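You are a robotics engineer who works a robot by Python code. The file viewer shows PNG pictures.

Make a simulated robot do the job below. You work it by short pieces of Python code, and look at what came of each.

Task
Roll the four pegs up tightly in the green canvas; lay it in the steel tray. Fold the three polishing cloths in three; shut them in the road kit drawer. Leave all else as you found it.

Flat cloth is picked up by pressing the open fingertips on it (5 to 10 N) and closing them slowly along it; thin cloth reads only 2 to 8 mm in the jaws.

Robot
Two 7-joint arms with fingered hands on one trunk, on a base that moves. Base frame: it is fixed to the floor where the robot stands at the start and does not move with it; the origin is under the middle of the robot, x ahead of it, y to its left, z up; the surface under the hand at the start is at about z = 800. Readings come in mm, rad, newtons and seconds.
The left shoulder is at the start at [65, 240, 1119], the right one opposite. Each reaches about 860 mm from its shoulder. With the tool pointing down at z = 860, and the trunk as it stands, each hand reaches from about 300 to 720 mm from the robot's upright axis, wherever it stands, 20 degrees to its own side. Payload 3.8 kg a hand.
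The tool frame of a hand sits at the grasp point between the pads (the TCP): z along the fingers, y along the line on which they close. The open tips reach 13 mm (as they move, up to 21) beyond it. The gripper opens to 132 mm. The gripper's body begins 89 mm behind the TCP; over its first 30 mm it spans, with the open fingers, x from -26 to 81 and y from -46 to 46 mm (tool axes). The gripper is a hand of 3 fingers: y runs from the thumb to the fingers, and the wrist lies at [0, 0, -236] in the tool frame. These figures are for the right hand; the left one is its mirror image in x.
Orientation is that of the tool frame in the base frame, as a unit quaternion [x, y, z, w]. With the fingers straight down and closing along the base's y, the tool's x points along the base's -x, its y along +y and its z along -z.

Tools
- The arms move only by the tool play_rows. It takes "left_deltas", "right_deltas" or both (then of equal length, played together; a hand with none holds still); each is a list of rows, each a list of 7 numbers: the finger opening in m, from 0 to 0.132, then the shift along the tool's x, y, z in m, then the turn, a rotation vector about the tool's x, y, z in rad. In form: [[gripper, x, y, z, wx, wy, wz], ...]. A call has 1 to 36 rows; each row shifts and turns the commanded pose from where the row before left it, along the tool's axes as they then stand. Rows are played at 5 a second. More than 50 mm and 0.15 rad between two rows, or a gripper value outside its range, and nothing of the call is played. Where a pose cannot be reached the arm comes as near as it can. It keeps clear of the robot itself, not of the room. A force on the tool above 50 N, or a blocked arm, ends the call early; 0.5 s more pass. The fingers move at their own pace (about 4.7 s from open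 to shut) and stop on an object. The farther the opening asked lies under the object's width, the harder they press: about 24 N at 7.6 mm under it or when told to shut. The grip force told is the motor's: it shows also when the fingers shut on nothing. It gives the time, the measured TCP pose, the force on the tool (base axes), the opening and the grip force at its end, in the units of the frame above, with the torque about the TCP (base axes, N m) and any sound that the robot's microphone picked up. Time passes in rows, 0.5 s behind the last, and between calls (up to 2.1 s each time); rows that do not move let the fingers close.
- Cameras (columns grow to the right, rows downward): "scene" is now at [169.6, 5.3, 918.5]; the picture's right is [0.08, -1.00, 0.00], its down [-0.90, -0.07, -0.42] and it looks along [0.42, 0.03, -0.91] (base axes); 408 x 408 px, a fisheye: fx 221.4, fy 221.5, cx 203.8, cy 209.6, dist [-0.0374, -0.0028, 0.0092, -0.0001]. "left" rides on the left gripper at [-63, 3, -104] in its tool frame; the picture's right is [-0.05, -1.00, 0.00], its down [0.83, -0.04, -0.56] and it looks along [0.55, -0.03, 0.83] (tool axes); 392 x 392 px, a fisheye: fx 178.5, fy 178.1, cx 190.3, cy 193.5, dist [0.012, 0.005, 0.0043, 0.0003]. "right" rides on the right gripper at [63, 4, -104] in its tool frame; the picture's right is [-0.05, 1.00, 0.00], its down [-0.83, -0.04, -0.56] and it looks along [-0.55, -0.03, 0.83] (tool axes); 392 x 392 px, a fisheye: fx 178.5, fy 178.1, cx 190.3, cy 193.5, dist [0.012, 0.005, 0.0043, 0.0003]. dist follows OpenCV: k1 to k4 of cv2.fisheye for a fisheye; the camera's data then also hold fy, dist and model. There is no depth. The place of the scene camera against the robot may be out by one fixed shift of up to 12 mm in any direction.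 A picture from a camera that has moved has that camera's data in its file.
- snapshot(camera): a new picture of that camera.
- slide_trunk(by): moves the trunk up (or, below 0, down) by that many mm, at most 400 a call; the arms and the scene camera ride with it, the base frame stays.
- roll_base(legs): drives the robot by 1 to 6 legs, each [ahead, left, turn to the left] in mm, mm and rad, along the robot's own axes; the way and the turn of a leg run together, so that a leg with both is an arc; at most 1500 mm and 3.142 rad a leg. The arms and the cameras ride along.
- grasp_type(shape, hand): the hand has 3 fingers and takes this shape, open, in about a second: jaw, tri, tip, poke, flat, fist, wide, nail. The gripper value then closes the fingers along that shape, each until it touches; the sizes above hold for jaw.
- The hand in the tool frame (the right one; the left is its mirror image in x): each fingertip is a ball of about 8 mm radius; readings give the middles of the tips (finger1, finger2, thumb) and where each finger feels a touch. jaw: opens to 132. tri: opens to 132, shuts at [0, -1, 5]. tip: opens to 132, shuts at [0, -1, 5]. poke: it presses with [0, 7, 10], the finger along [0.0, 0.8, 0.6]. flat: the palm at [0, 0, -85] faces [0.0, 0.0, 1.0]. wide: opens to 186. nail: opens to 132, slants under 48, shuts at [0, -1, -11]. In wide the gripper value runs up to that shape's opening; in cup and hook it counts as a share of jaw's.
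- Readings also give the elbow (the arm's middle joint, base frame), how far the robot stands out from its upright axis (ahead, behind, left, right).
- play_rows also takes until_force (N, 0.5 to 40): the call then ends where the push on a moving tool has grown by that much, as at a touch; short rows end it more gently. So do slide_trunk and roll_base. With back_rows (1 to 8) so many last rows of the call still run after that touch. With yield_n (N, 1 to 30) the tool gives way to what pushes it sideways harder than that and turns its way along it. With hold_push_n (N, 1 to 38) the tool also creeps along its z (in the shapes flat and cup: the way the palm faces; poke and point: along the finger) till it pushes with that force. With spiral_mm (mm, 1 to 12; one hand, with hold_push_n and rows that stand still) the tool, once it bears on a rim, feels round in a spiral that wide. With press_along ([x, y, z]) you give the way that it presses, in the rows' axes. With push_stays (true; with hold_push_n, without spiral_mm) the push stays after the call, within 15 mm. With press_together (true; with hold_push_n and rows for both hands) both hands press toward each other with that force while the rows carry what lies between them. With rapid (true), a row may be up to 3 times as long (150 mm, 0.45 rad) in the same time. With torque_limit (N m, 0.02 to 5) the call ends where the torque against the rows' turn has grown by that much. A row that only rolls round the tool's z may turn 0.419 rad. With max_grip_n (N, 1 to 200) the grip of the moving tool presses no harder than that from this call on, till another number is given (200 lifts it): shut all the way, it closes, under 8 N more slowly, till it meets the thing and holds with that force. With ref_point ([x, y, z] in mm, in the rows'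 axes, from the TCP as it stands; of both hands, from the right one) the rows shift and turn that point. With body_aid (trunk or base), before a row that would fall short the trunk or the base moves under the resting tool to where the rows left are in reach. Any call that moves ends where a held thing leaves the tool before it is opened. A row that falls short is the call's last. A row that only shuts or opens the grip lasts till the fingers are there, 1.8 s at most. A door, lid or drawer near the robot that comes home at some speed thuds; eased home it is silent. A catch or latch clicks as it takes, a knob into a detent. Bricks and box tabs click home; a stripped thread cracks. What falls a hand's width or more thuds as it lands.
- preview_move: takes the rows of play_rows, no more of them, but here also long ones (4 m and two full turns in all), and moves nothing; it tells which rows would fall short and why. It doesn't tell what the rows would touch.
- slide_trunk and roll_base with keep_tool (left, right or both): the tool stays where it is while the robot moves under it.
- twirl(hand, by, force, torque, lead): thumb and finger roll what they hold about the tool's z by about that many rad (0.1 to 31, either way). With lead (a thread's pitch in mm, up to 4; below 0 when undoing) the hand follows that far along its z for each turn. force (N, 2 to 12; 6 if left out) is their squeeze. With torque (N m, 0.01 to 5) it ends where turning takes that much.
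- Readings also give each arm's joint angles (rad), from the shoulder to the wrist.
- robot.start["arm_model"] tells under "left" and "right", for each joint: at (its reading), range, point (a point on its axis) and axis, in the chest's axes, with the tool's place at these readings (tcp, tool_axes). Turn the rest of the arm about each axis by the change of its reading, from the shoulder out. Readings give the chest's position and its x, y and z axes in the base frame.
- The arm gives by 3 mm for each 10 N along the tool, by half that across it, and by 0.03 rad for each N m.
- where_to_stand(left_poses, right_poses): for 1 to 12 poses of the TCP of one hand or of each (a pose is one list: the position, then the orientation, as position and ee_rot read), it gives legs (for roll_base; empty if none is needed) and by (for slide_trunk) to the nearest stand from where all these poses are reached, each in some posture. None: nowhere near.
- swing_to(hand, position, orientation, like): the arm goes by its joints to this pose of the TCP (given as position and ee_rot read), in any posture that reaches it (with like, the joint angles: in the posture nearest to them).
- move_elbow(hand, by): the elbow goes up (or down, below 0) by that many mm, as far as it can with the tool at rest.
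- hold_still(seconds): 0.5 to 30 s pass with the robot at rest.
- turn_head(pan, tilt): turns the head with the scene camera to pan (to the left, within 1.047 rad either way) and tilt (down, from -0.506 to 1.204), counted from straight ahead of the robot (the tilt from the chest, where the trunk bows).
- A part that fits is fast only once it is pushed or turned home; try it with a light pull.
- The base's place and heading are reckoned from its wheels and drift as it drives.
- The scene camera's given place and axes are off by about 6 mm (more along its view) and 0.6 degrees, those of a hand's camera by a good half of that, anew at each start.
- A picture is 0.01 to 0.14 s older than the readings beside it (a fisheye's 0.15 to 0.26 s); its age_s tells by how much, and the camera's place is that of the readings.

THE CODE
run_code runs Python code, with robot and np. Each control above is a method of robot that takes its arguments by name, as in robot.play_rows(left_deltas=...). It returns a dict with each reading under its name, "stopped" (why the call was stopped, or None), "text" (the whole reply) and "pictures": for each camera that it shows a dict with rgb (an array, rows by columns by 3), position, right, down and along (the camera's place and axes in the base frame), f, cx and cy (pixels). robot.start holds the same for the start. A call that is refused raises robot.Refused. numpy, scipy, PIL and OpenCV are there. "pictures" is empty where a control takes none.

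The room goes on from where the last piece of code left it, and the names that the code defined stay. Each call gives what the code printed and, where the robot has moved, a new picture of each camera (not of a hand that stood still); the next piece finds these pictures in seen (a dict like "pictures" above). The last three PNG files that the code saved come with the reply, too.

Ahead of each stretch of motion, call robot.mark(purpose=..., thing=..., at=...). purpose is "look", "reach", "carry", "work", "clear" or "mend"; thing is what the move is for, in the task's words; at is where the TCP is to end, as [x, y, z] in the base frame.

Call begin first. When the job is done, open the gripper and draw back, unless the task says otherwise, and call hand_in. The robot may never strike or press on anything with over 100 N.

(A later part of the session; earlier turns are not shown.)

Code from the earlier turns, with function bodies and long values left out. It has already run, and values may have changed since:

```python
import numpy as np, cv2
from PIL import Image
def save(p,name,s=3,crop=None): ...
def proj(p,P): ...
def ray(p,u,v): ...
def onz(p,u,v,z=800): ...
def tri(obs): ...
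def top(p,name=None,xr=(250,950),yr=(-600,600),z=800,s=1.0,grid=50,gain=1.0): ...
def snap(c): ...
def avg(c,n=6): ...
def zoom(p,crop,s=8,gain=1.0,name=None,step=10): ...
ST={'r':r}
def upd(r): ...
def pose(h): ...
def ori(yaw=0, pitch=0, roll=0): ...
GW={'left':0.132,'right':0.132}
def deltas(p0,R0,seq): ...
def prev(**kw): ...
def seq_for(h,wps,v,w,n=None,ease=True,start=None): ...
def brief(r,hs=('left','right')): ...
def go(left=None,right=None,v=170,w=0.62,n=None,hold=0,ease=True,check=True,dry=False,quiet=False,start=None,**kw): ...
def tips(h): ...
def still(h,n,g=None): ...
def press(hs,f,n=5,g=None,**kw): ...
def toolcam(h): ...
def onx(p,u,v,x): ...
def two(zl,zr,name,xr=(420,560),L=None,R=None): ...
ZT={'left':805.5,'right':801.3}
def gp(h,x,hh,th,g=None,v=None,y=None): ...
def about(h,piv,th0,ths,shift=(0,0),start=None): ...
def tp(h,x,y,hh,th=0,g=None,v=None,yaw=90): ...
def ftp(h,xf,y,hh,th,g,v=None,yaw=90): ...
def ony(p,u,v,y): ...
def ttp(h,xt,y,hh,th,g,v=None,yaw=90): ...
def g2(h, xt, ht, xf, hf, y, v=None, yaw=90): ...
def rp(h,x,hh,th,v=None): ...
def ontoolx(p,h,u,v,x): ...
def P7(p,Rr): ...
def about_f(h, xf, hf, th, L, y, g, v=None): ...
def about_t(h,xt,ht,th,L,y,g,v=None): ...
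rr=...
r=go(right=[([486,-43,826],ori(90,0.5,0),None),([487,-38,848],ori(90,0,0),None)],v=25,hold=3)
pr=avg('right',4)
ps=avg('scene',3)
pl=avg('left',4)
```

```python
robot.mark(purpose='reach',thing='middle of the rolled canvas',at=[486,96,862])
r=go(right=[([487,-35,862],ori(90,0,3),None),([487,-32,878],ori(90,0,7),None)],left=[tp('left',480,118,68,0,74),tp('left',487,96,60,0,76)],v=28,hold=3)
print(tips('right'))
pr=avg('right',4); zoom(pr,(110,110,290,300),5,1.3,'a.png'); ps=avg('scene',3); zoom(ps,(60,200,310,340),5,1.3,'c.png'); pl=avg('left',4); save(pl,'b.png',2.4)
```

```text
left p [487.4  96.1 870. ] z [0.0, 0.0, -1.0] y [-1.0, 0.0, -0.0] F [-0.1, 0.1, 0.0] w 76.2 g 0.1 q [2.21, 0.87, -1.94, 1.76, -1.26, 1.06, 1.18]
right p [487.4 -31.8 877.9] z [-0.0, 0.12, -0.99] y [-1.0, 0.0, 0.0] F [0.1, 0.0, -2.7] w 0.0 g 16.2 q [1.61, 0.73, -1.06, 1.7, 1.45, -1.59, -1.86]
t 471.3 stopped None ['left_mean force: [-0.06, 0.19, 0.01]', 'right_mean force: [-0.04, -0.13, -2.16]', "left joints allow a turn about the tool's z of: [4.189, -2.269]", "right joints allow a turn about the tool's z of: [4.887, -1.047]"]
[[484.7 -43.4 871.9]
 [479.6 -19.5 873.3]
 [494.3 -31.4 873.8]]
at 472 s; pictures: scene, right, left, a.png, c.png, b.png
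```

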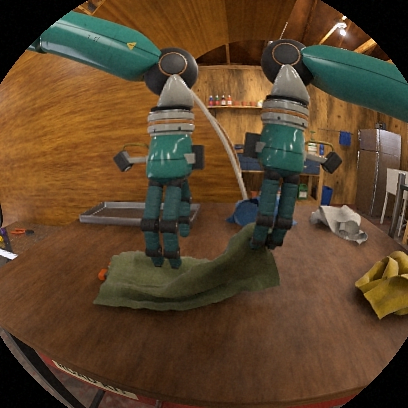

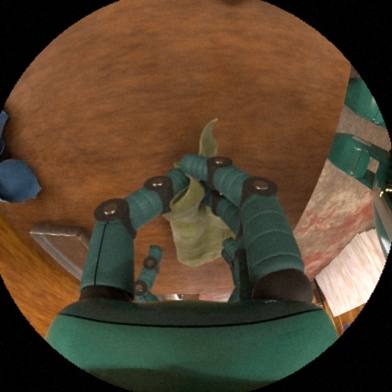

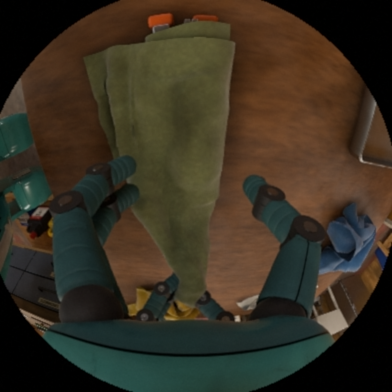

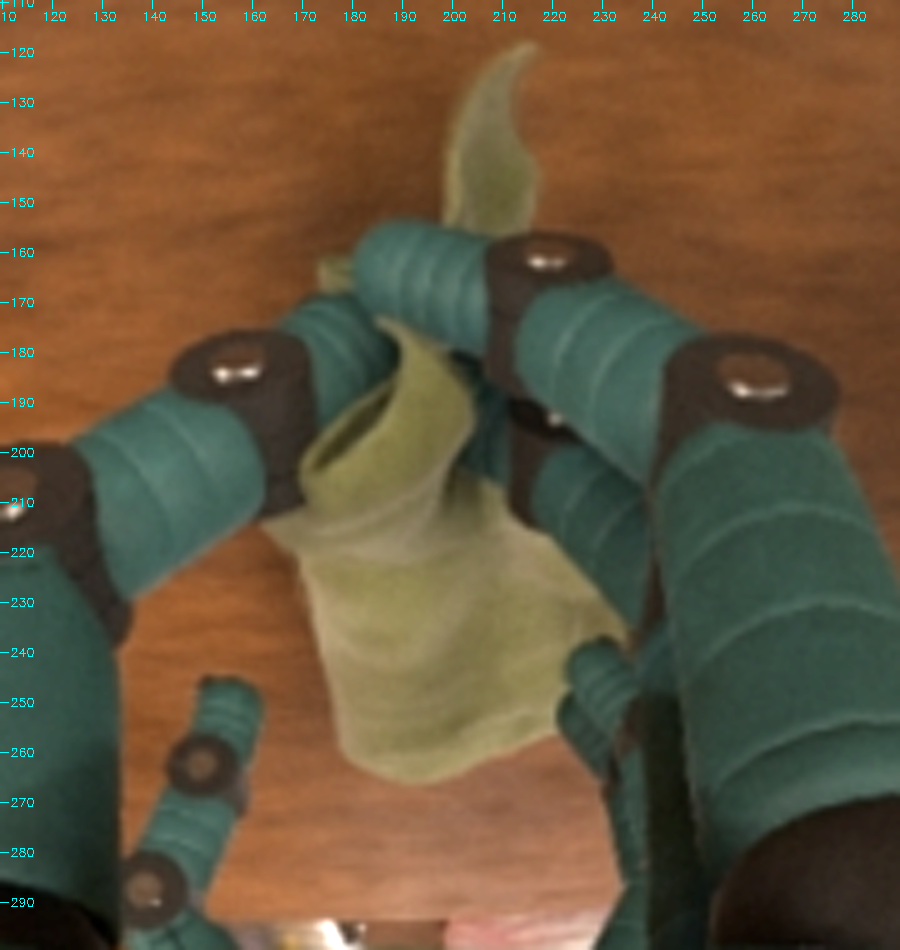

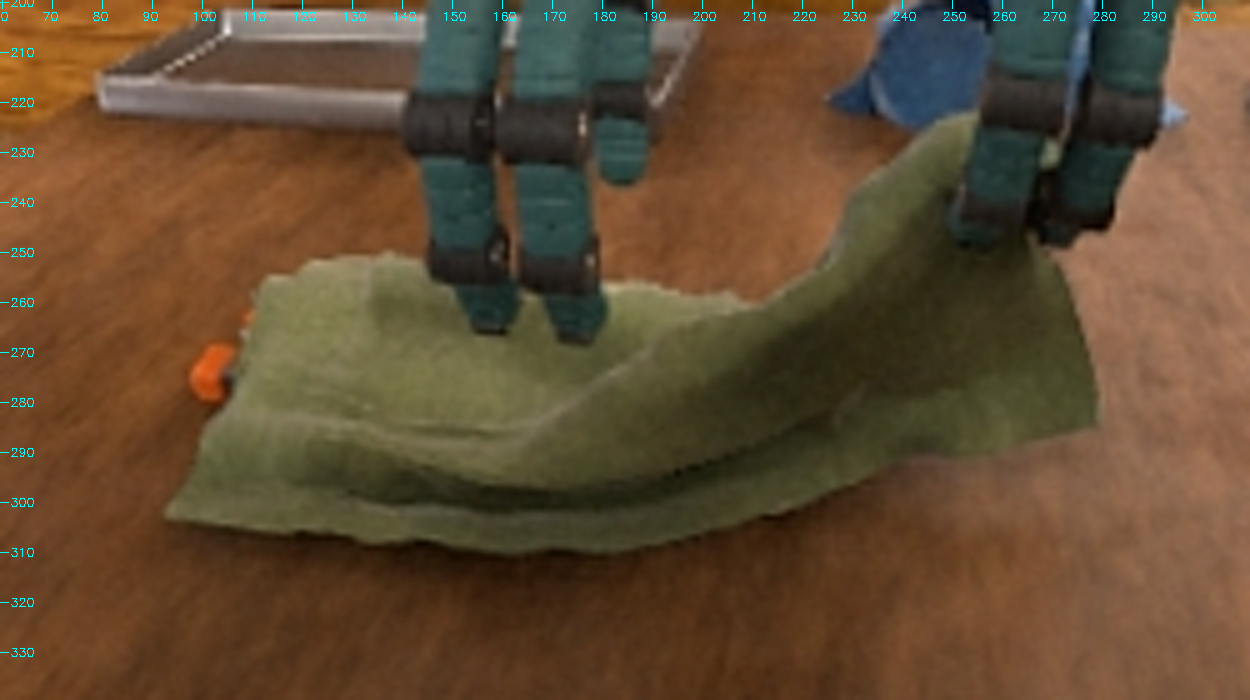

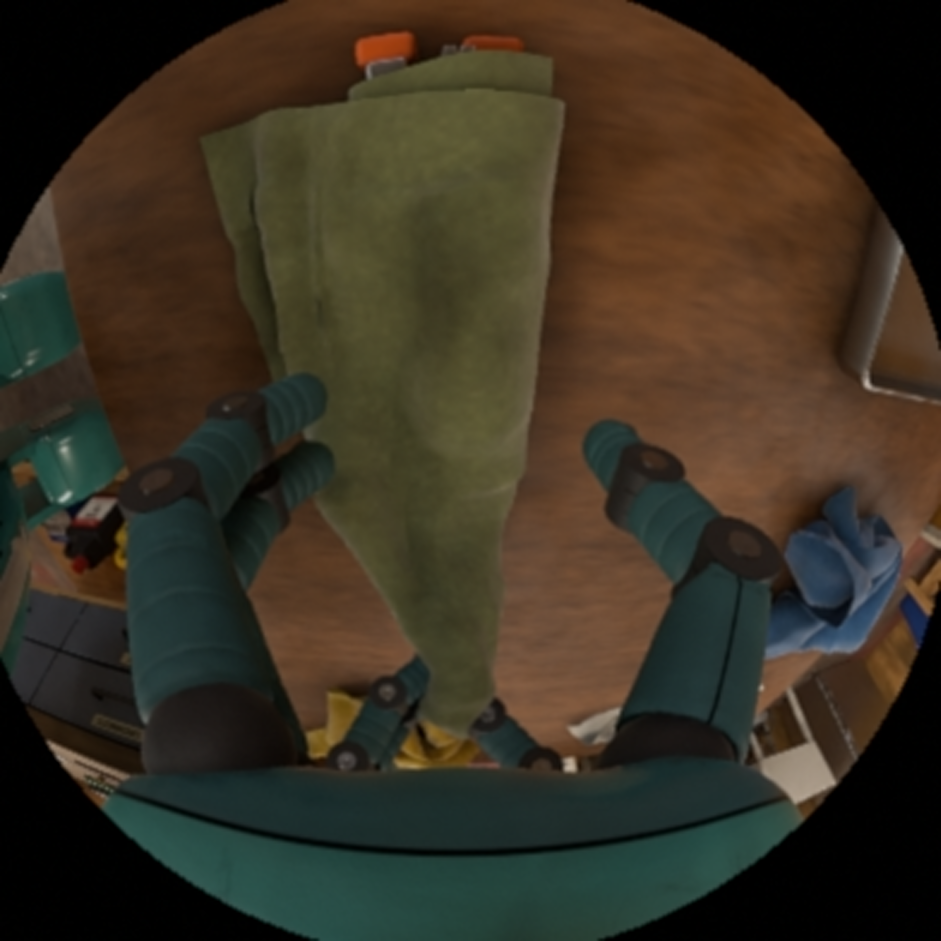

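```python
pl=avg('left',8); ps=avg('scene',6)
a=top(pl,None,xr=(390,540),yr=(100,270),z=816,s=6,grid=10,gain=1.7)
Image.fromarray(a).save('a.png')
b=top(ps,None,xr=(390,540),yr=(100,270),z=812,s=6,grid=10,gain=1.3); Image.fromarray(b).save('b.png')
zoom(pl,(130,0,250,60),9,1.8,'c.png')
```

```text
at 472 s; pictures: a.png, b.png, c.png
```

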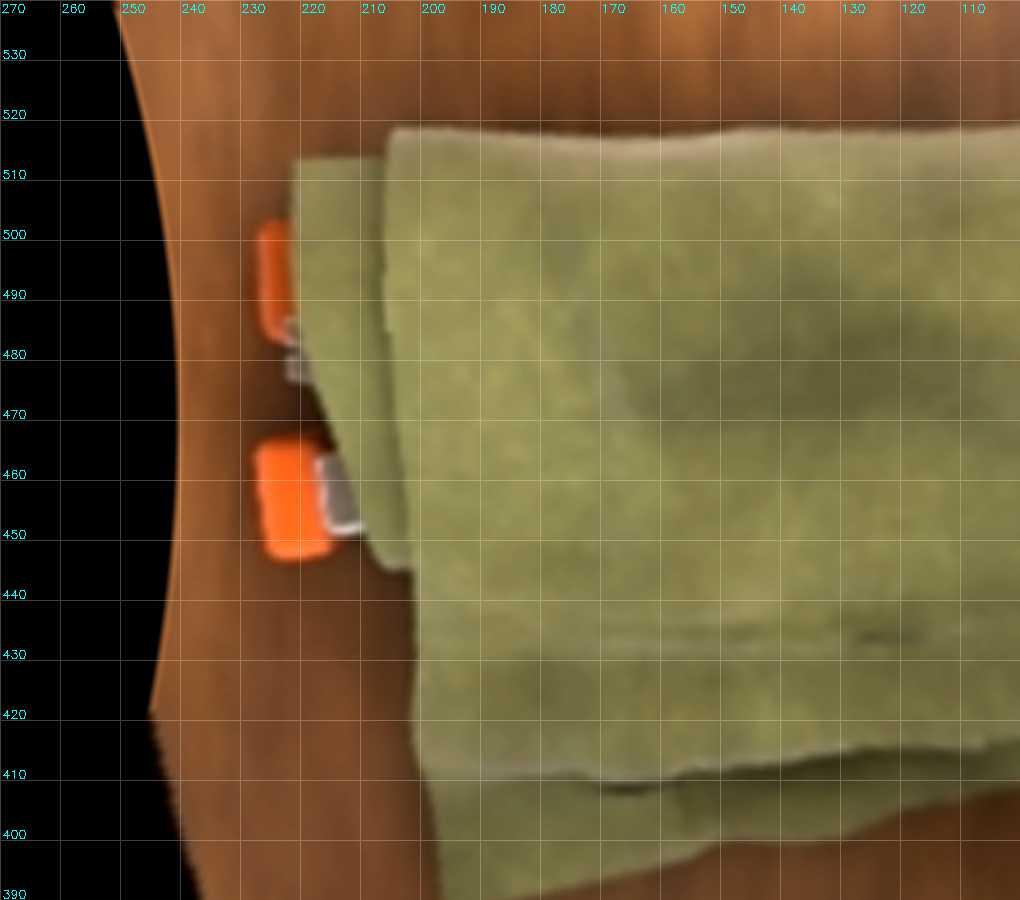

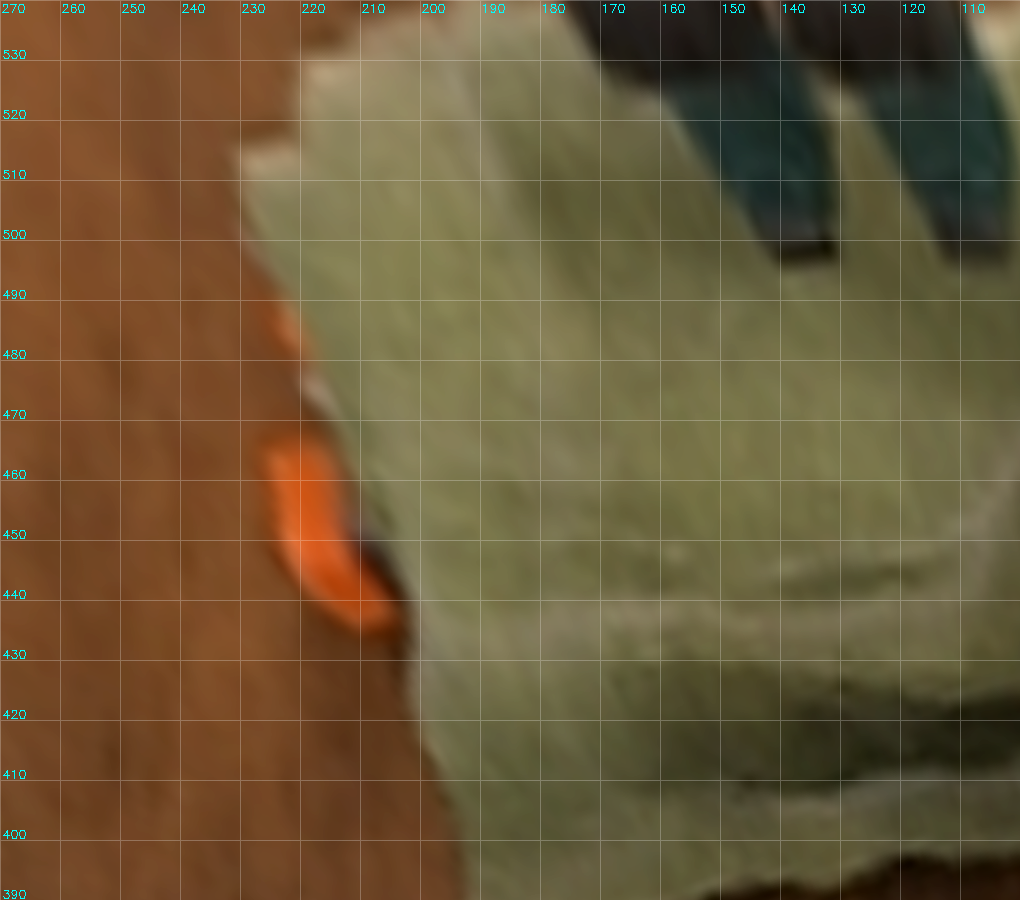

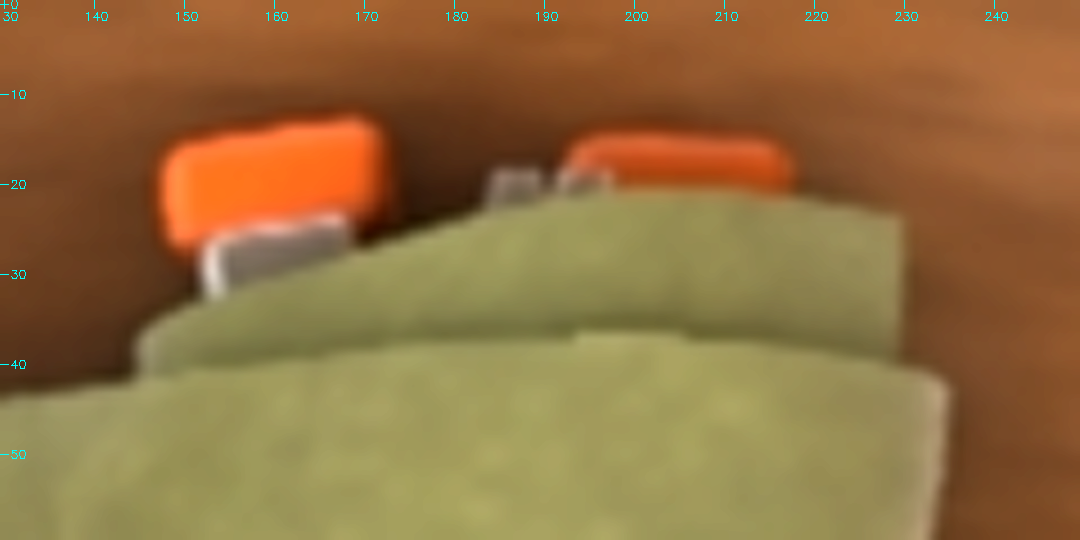

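```python
print('L fDIP',ontoolx(pl,'left',99,170,-21),'fPIP',ontoolx(pl,'left',65.5,201.5,-22),'tDIP',ontoolx(pl,'left',273,193,-9),'tPIP',ontoolx(pl,'left',310,229,-10))
print(ST['r']['left_fingertips'])
def ftip(h,P,Rr,g,v=None):
    p=np.array([P[0],P[1],ZT[h]+P[2]])-Rr.apply([0,g/2+8.5,5.0])
    return (p,Rr,g) if v is None else (p,Rr,g,v)
Rp=ori(0,0,-35)
go(left=[tp('left',482,150,75,0,70,yaw=60),ftip('left',(473,245,50),ori(15,0,-25),60),ftip('left',(473,246,13),Rp,60),ftip('left',(473,178,12),Rp,60)],dry=True)
```

```text
L fDIP [-21.   52.9 -20. ] fPIP [-22.   55.1 -52. ] tDIP [ -9.  -51.5 -17.4] tPIP [-10.  -60.  -51.2]
[[-12.5, 46.1, 4.9], [11.7, 45.9, 6.0], [0.3, -47.1, 3.5]]
PREVIEW n=18: every row is in reach
at 472 s; pictures: scene
```

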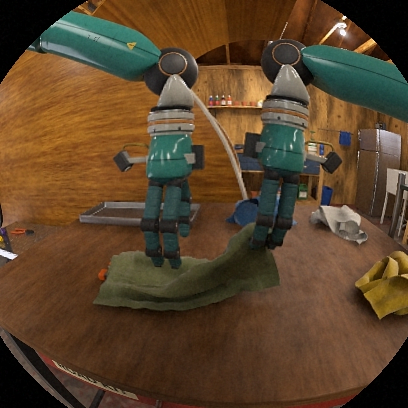

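```python
def ftip(h,P,Rr,g,v=None):
    p=np.array([P[0],P[1],ZT[h]+P[2]])-Rr.apply([0,g/2+8.5,5.0])
    return (p,Rr,g) if v is None else (p,Rr,g,v)
Rp=ori(0,0,-52)
L=[tp('left',483,150,78,0,64,yaw=62),ftip('left',(474,238,58),ori(14,0,-32),46),ftip('left',(473,246,26),ori(0,0,-50),40),ftip('left',(473,241,12.5),Rp,40,50)]
R=[([487,-44,852],ori(90,0,4),None),([486,-54,822],ori(90,0,0),None)]
go(left=L+[ftip('left',(473,178,12),Rp,40)],right=R,dry=True)
robot.mark(purpose='mend',thing='pegs that slid out of the canvas',at=[473,222,835])
r=go(left=L,right=R,hold=1)
print(tips('left'))
pl=avg('left',5); ps=avg('scene',4); save(pl,'b.png',2.4); zoom(ps,(40,200,310,340),4.5,1.3,'c.png')
```

```text
PREVIEW n=21: every row is in reach
left p [472.5 227.3 843.7] z [0.0, -0.79, -0.61] y [-0.0, 0.61, -0.79] F [0.4, -0.4, -0.6] w 41.4 g 0.1 q [1.42, 1.48, -1.48, 1.67, -0.44, 0.87, -1.72]
right p [486.5 -53.3 821.7] z [0.01, 0.01, -1.0] y [-1.0, 0.0, -0.01] F [0.1, -0.5, 1.3] w 0.0 g 16.4 q [1.56, 0.7, -1.15, 1.68, 1.35, -1.59, -1.86]
t 476.1 stopped None ["left joints allow a turn about the tool's z of: [1.396, -5.236]", "right joints allow a turn about the tool's z of: [5.061, -1.047]"]
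[[484.3 240.6 818.3]
 [460.9 240.8 818.5]
 [472.1 206.5 864.6]]
at 476 s; pictures: scene, right, left, b.png, c.png
```

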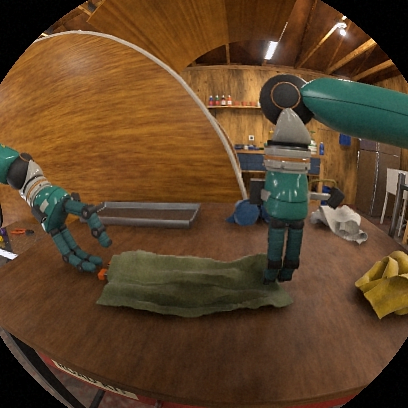

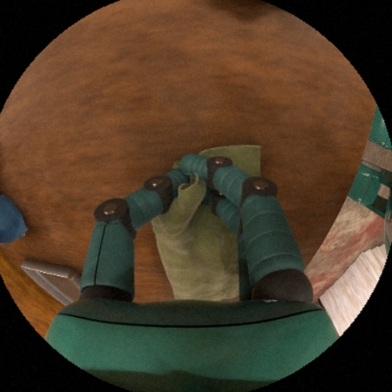

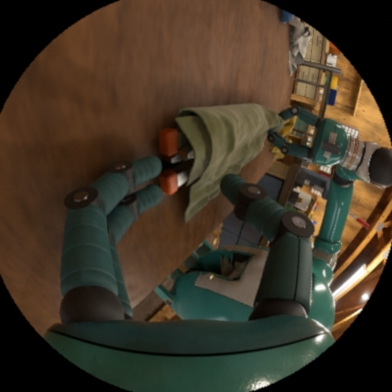

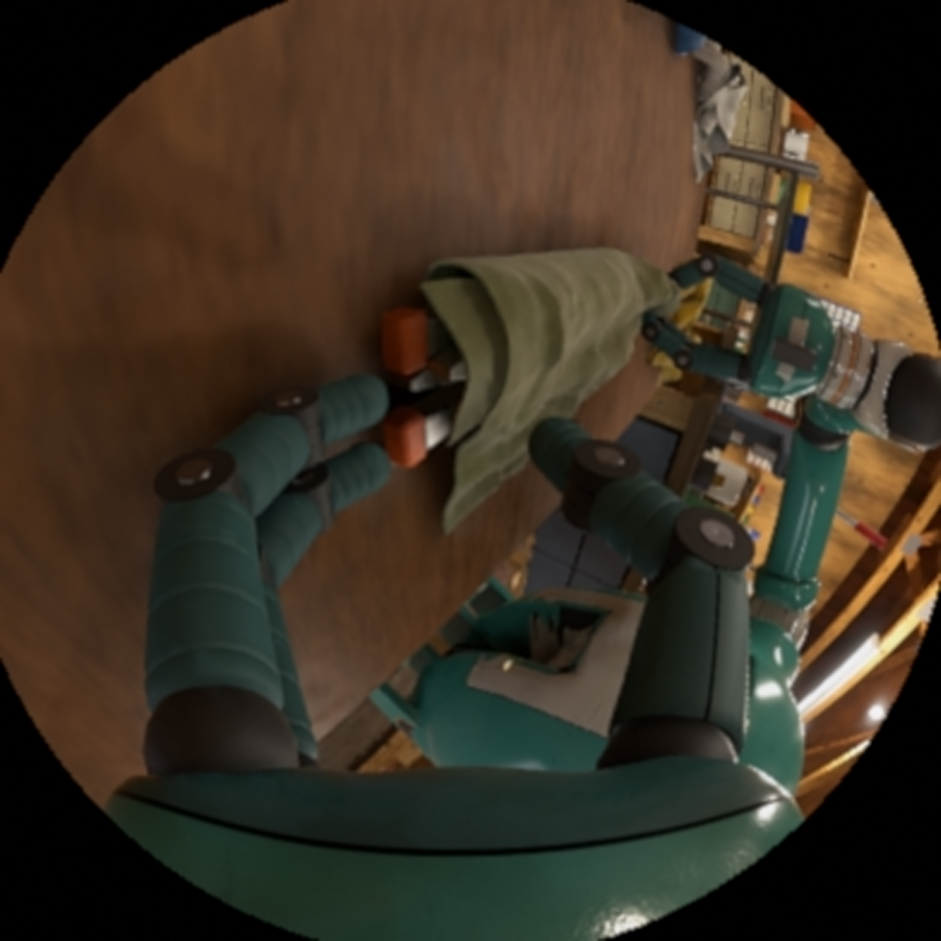

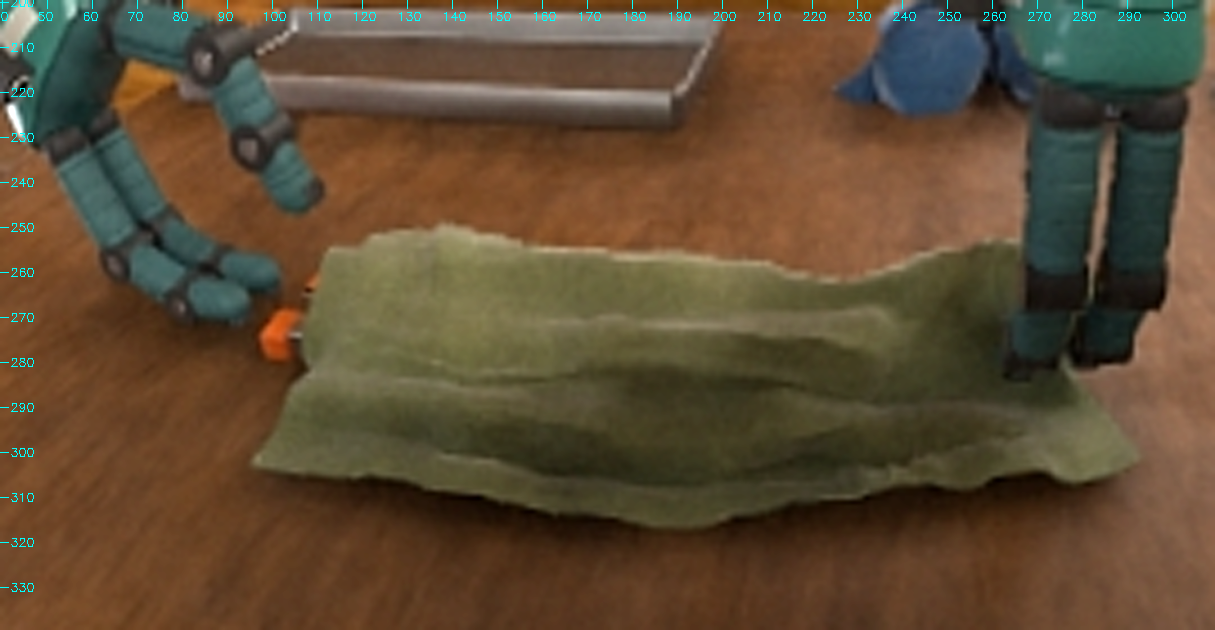

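```python
pl=avg('left',10)
zoom(pl,(140,100,220,230),8,1.9,'a.png')
for nm,u,v in [('C head far top',166,129),('C head near top',166,156),('A head far top',168,170),('A head near top',168,194),('B tip',172,161),('D tip',189,156)]:
    print(nm,np.round(ony(pl,u,v,226 if 'head' in nm else 221),1))
print(proj(pl,tips('left'))[0])
```

```text
C head far top [507.6 226.  819. ]
C head near top [487.4 226.  819. ]
A head far top [476.7 226.  821. ]
A head near top [455.  226.  820.6]
B tip [482.3 221.  820.4]
D tip [490.7 221.  836.1]
[[150.3 165.9]
 [152.2 194.4]
 [231.4 186. ]]
at 476 s; pictures: a.png
```

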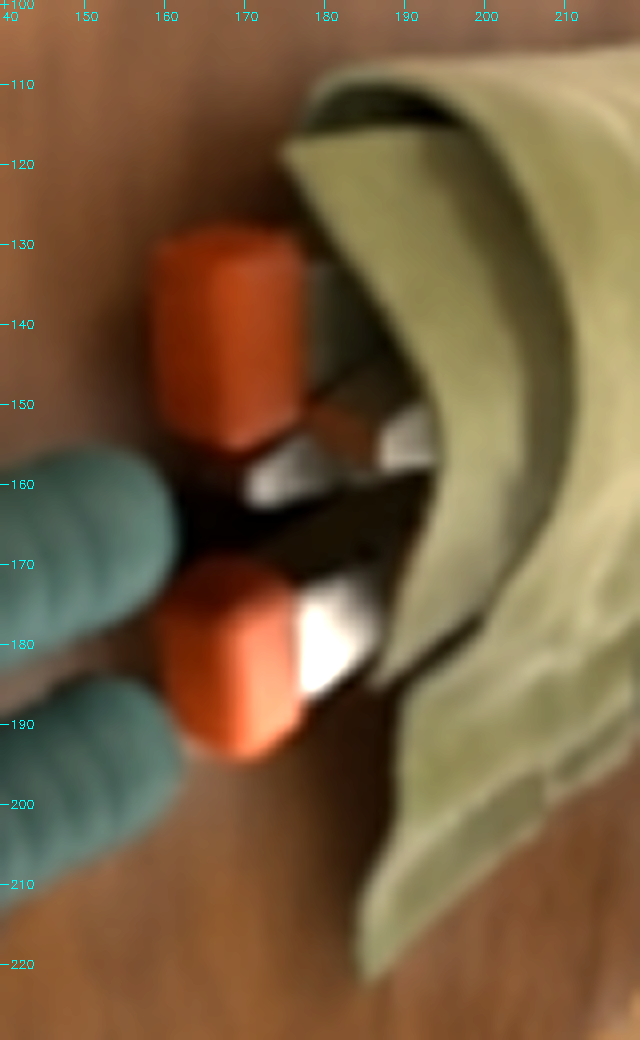

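```python
robot.mark(purpose='mend',thing='pegs that slid out of the canvas',at=[478,190,843])
r=go(left=[ftip('left',(478,238,12.5),Rp,40),ftip('left',(478,207,12.5),Rp,40)],v=25,hold=2)
print(tips('left'))
pl=avg('left',6); ps=avg('scene',4); zoom(pl,(110,90,240,240),7,1.9,'a.png'); zoom(ps,(40,200,310,340),4.5,1.3,'c.png')
```

```text
left p [478.2 193.6 843.8] z [0.0, -0.79, -0.62] y [-0.0, 0.62, -0.79] F [0.4, 0.3, -0.4] w 39.8 g 0.0 q [1.45, 1.42, -1.49, 1.7, -0.49, 0.8, -1.64]
t 479.0 stopped None ['left_mean force: [0.43, 0.34, -0.55]', 'left_touch: [[-7.9, 24.2, 9.9], [7.0, 25.9, 8.4], -]', 'right_mean force: [0.18, -0.64, 0.96]', "left joints allow a turn about the tool's z of: [1.571, -5.236]"]
[[490.2 206.7 817.7]
 [465.1 206.4 818.3]
 [477.9 172.7 864.7]]
at 479 s; pictures: scene, left, a.png, c.png
```

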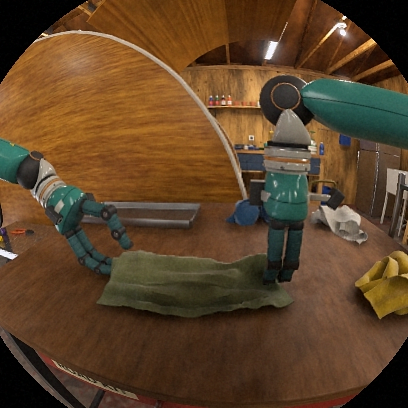

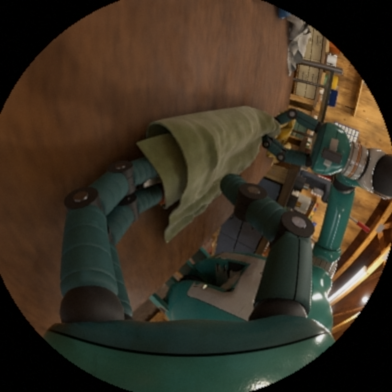

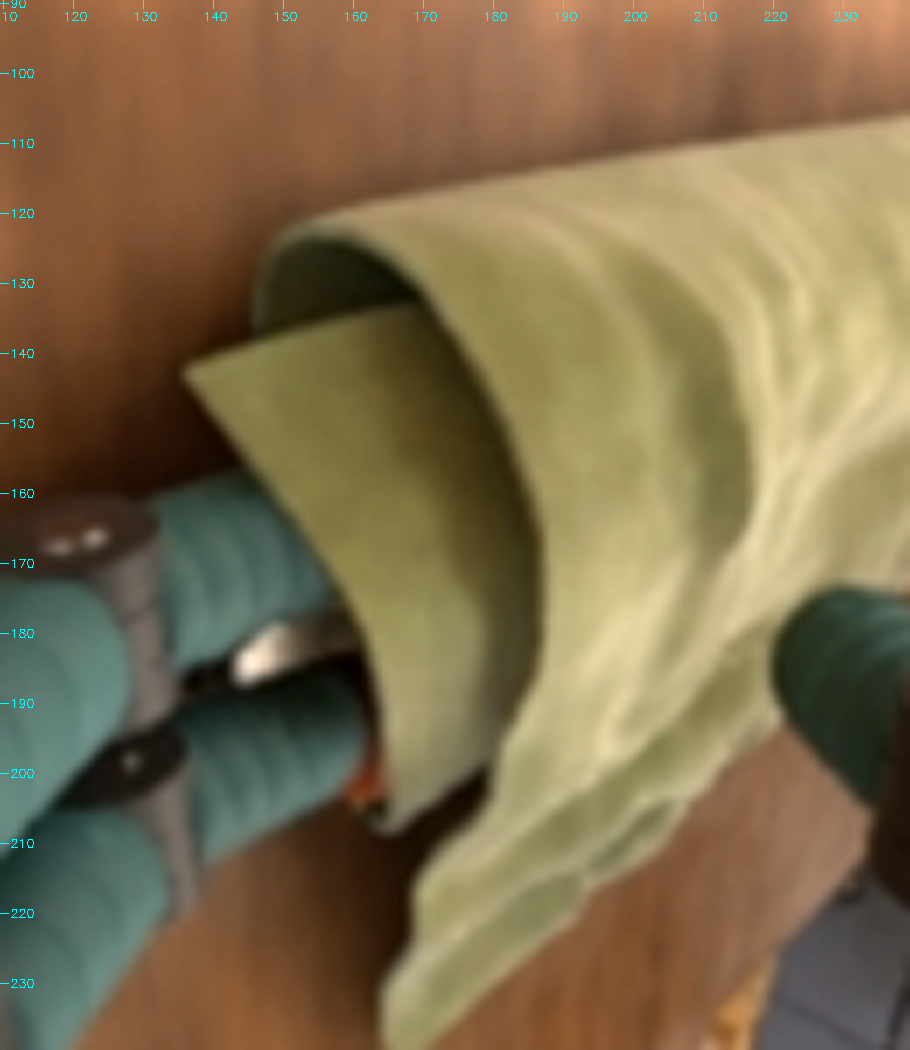

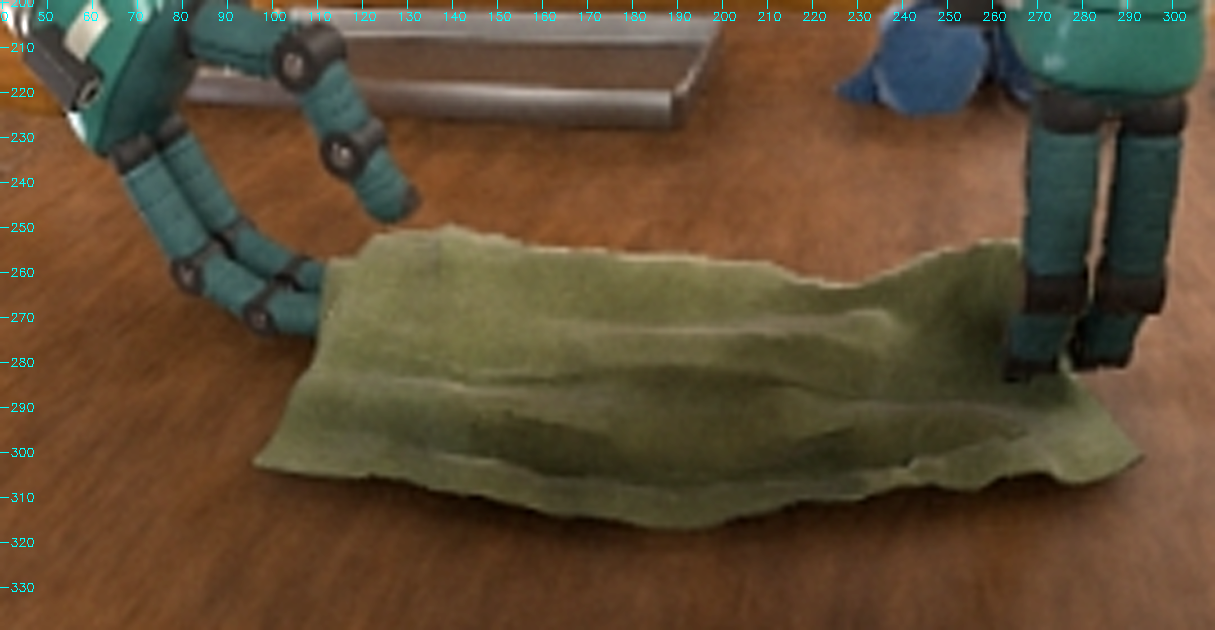

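```python
r=go(left=[ftip('left',(478,180,12.5),Rp,40)],v=22,hold=2)
print(tips('left'))
pl=avg('left',4); zoom(pl,(80,90,240,260),6,1.9,'a.png')
r=go(left=[ftip('left',(478,186,15),Rp,40),ftip('left',(478,226,14),Rp,40)],v=35,hold=1)
pl=avg('left',8); ps=avg('scene',4); zoom(pl,(110,90,240,240),7,2.2,'b.png'); zoom(ps,(40,200,310,340),4.5,1.3,'c.png')
```

```text
left p [478.1 166.6 843.1] z [-0.0, -0.79, -0.62] y [0.0, 0.62, -0.79] F [0.5, 1.2, -0.7] w 41.4 g 0.1 q [1.5, 1.38, -1.53, 1.73, -0.51, 0.74, -1.59]
t 481.5 stopped None ['left_mean force: [0.51, 1.28, -0.38]', 'left_touch: [[-10.9, 26.1, 12.5], [6.4, 28.5, 11.4], -]', 'right_mean force: [0.17, -0.88, 0.88]', "left joints allow a turn about the tool's z of: [1.745, -5.236]"]
[[490.1 179.9 818.1]
 [466.6 180.3 818. ]
 [477.6 145.7 863.9]]
left p [477.6 211.8 845.5] z [-0.0, -0.79, -0.62] y [0.0, 0.62, -0.79] F [0.6, -0.6, -0.6] w 41.4 g 0.1 q [1.44, 1.44, -1.49, 1.67, -0.46, 0.85, -1.69]
t 483.6 stopped None ["left joints allow a turn about the tool's z of: [1.571, -5.236]"]
at 484 s; pictures: scene, left, a.png, b.png, c.png
```

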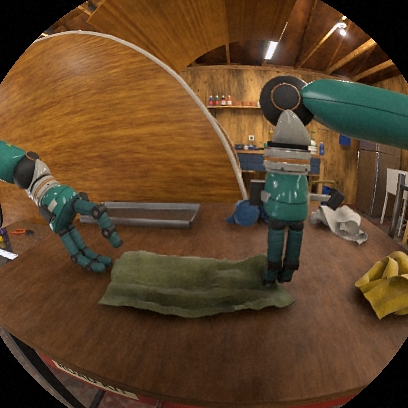

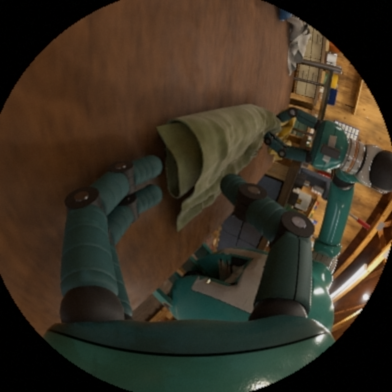

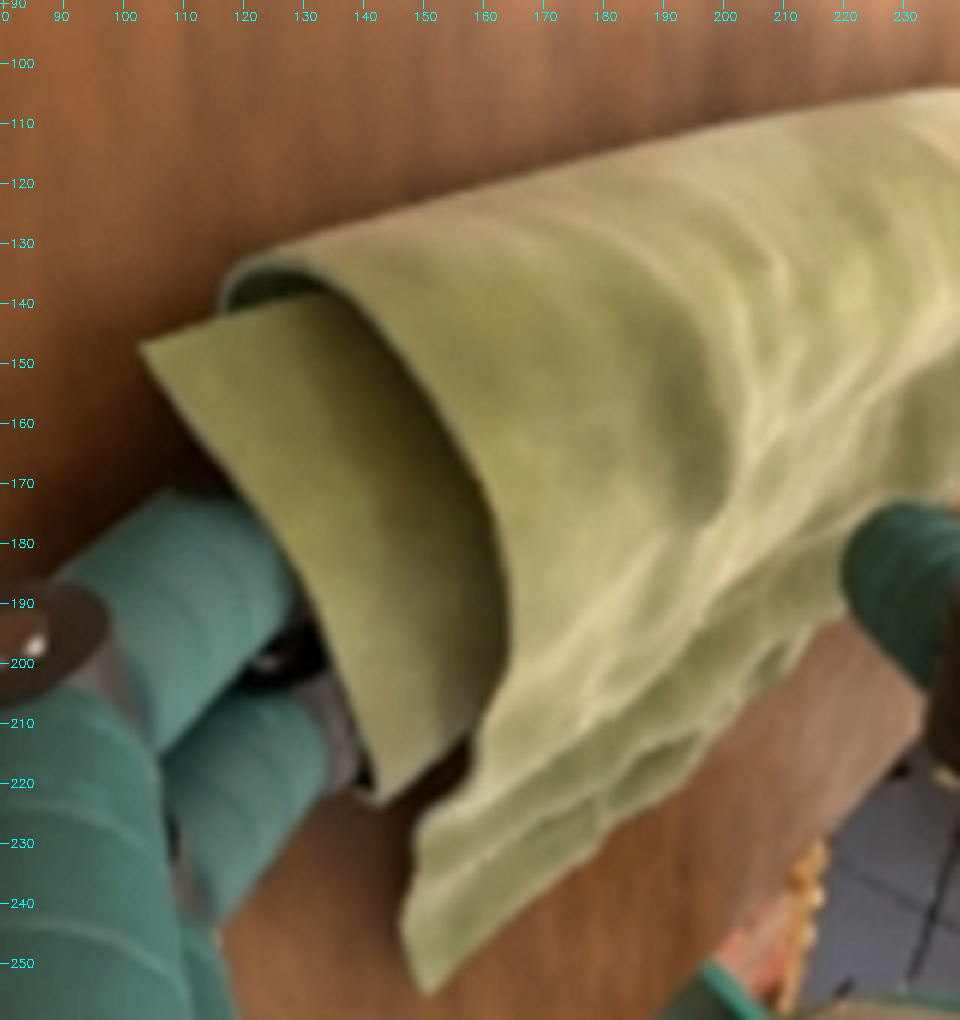

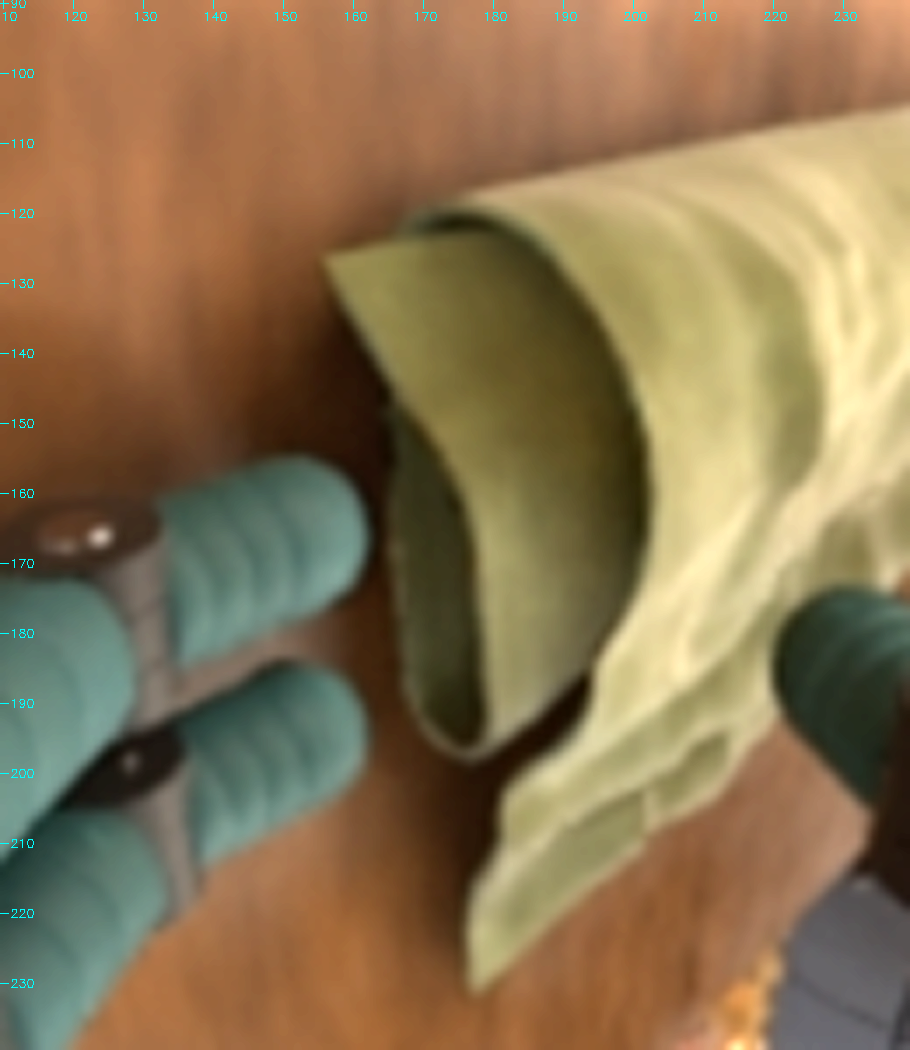

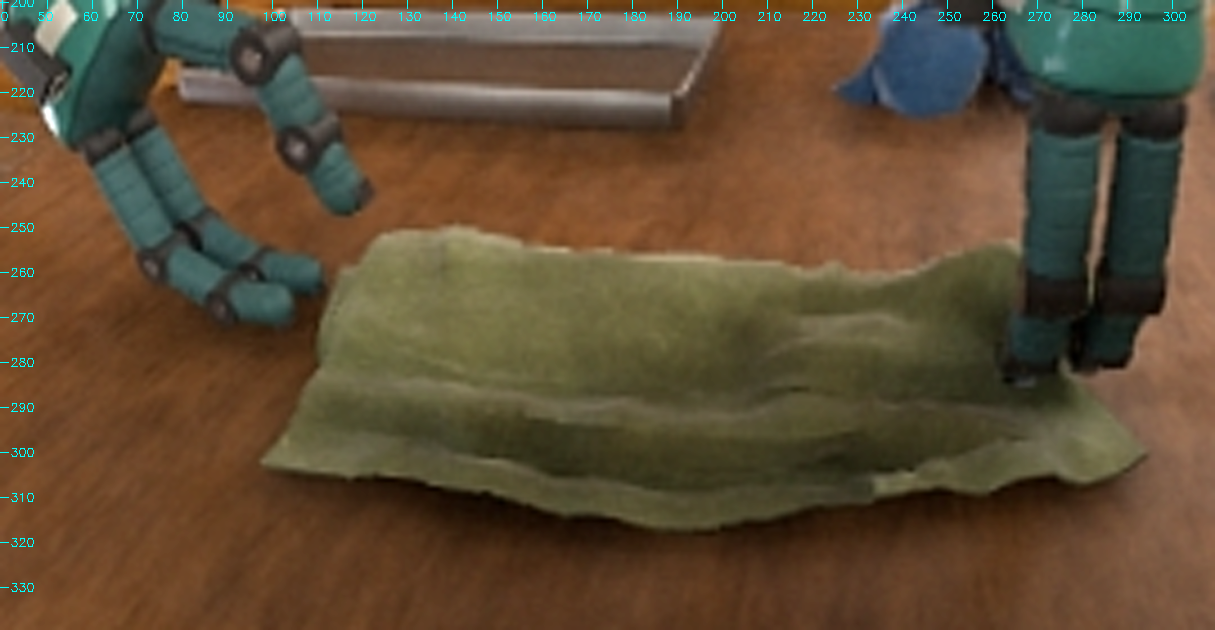

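```python
robot.mark(purpose='reach',thing='left end of the rolled canvas',at=[482,186,848])
r=go(left=[ftip('left',(478,236,30),ori(5,0,-45),50),tp('left',480,205,62,0,72,yaw=55),tp('left',482,186,44,0,84)],hold=1)
pl=avg('left',6); top(pl,'a.png',xr=(380,550),yr=(110,260),z=816,s=6,grid=10,gain=1.7)
```

```text
left p [482.1 186.2 853.8] z [-0.0, -0.0, -1.0] y [-1.0, -0.0, 0.0] F [0.0, 0.3, 0.2] w 80.1 g 0.0 q [2.21, 1.08, -2.06, 1.86, -1.3, 1.0, 1.05]
t 487.5 stopped None ["left joints allow a turn about the tool's z of: [4.014, -2.094]"]
at 488 s; pictures: scene, left, a.png
```

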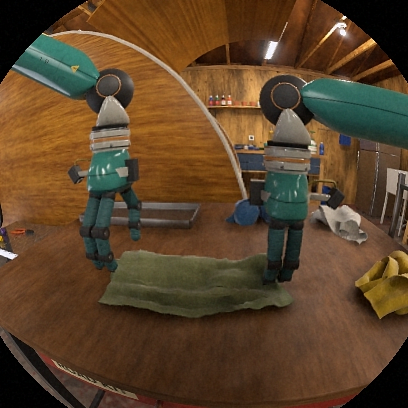

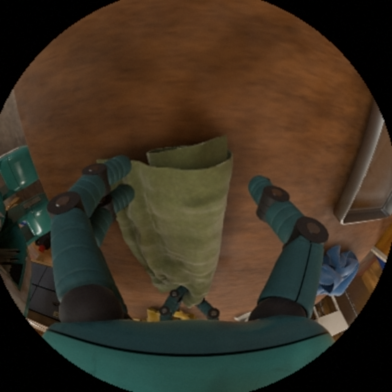

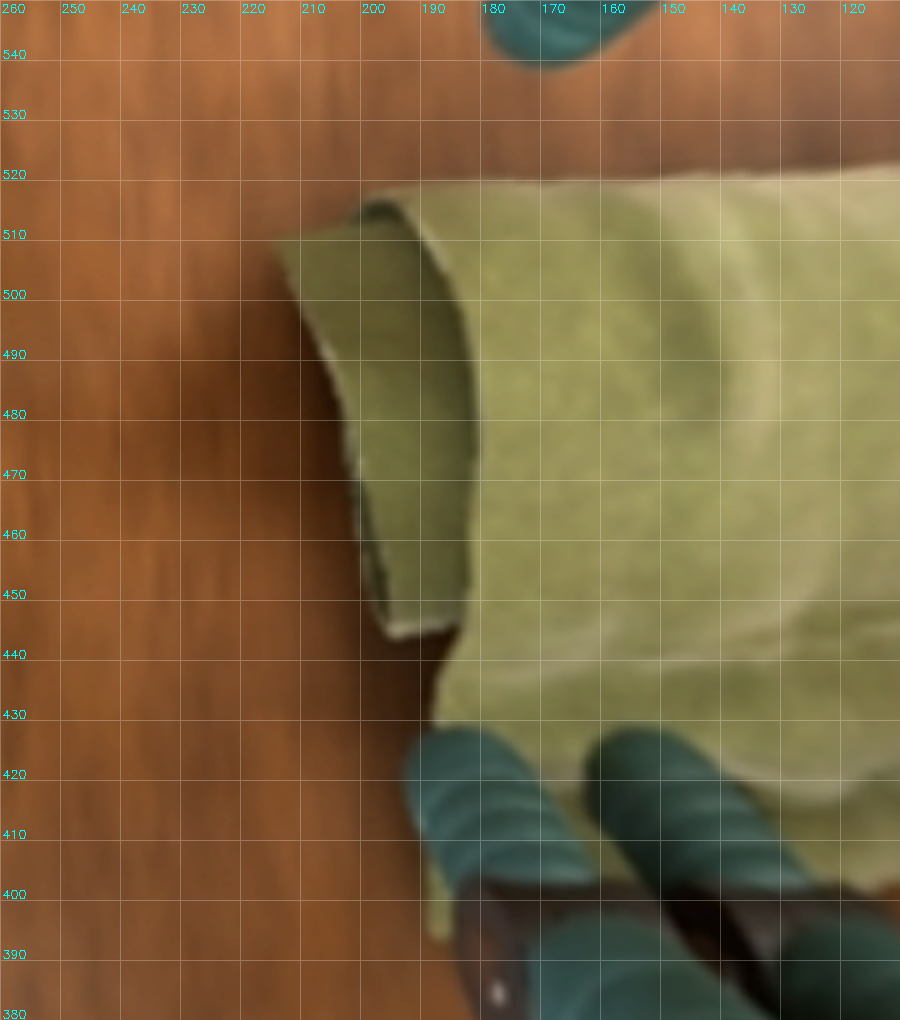

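```python
robot.mark(purpose='work',thing='left end of the rolled canvas',at=[481,183,819])
r=go(left=[([481.5,183,836],ori(90,0),82),([481.5,183,821.5],ori(90,0.5),82,45)],v=70,quiet=True)
r=press(('left',),3.5,4)
print(tips('left'))
rl=[[g,0,0,0,0,0,0] for g in (0.074,0.066,0.058,0.050,0.043,0.036,0.030,0.024,0.018,0.012,0,0)]
r=upd(robot.play_rows(left_deltas=rl,hold_push_n=4,max_grip_n=16)); brief(r,('left',)); GW['left']=0
print(tips('left'))
pl=avg('left',4); zoom(pl,(110,110,270,260),6,1.7,'a.png'); ps=avg('scene',3); zoom(ps,(60,220,310,340),5,1.3,'c.png')
```

```text
left p [481.3 182.2 818. ] z [-0.01, -0.0, -1.0] y [-1.0, 0.0, 0.01] F [0.2, 1.0, 4.9] w 82.0 g 0.1 q [2.13, 1.03, -2.07, 1.83, -1.34, 0.94, 1.07]
t 489.8 stopped None ['left_mean force: [0.07, 0.35, 1.02]', 'left_touch: [[-14.3, 51.9, 13.9], -, -]', 'right_mean force: [0.13, -0.64, 0.48]', "left joints allow a turn about the tool's z of: [4.014, -2.094]"]
[[431.9 194.7 813.6]
 [431.8 170.3 814.2]
 [531.3 182.7 813.2]]
left p [480.4 183.4 817.5] z [-0.01, -0.0, -1.0] y [-1.0, -0.0, 0.01] F [-1.0, 3.5, 4.0] w 14.8 g 16.1 q [2.13, 1.03, -2.07, 1.83, -1.34, 0.94, 1.07]
t 494.5 stopped None ['left_mean force: [-0.69, 1.24, 3.72]', 'right_mean force: [-0.04, -1.35, 0.78]', "left joints allow a turn about the tool's z of: [4.014, -2.094]"]
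[[475.3 195.9 817. ]
 [462.1 171.4 814.1]
 [488.6 183.2 816.8]]
at 495 s; pictures: scene, left, a.png, c.png
```

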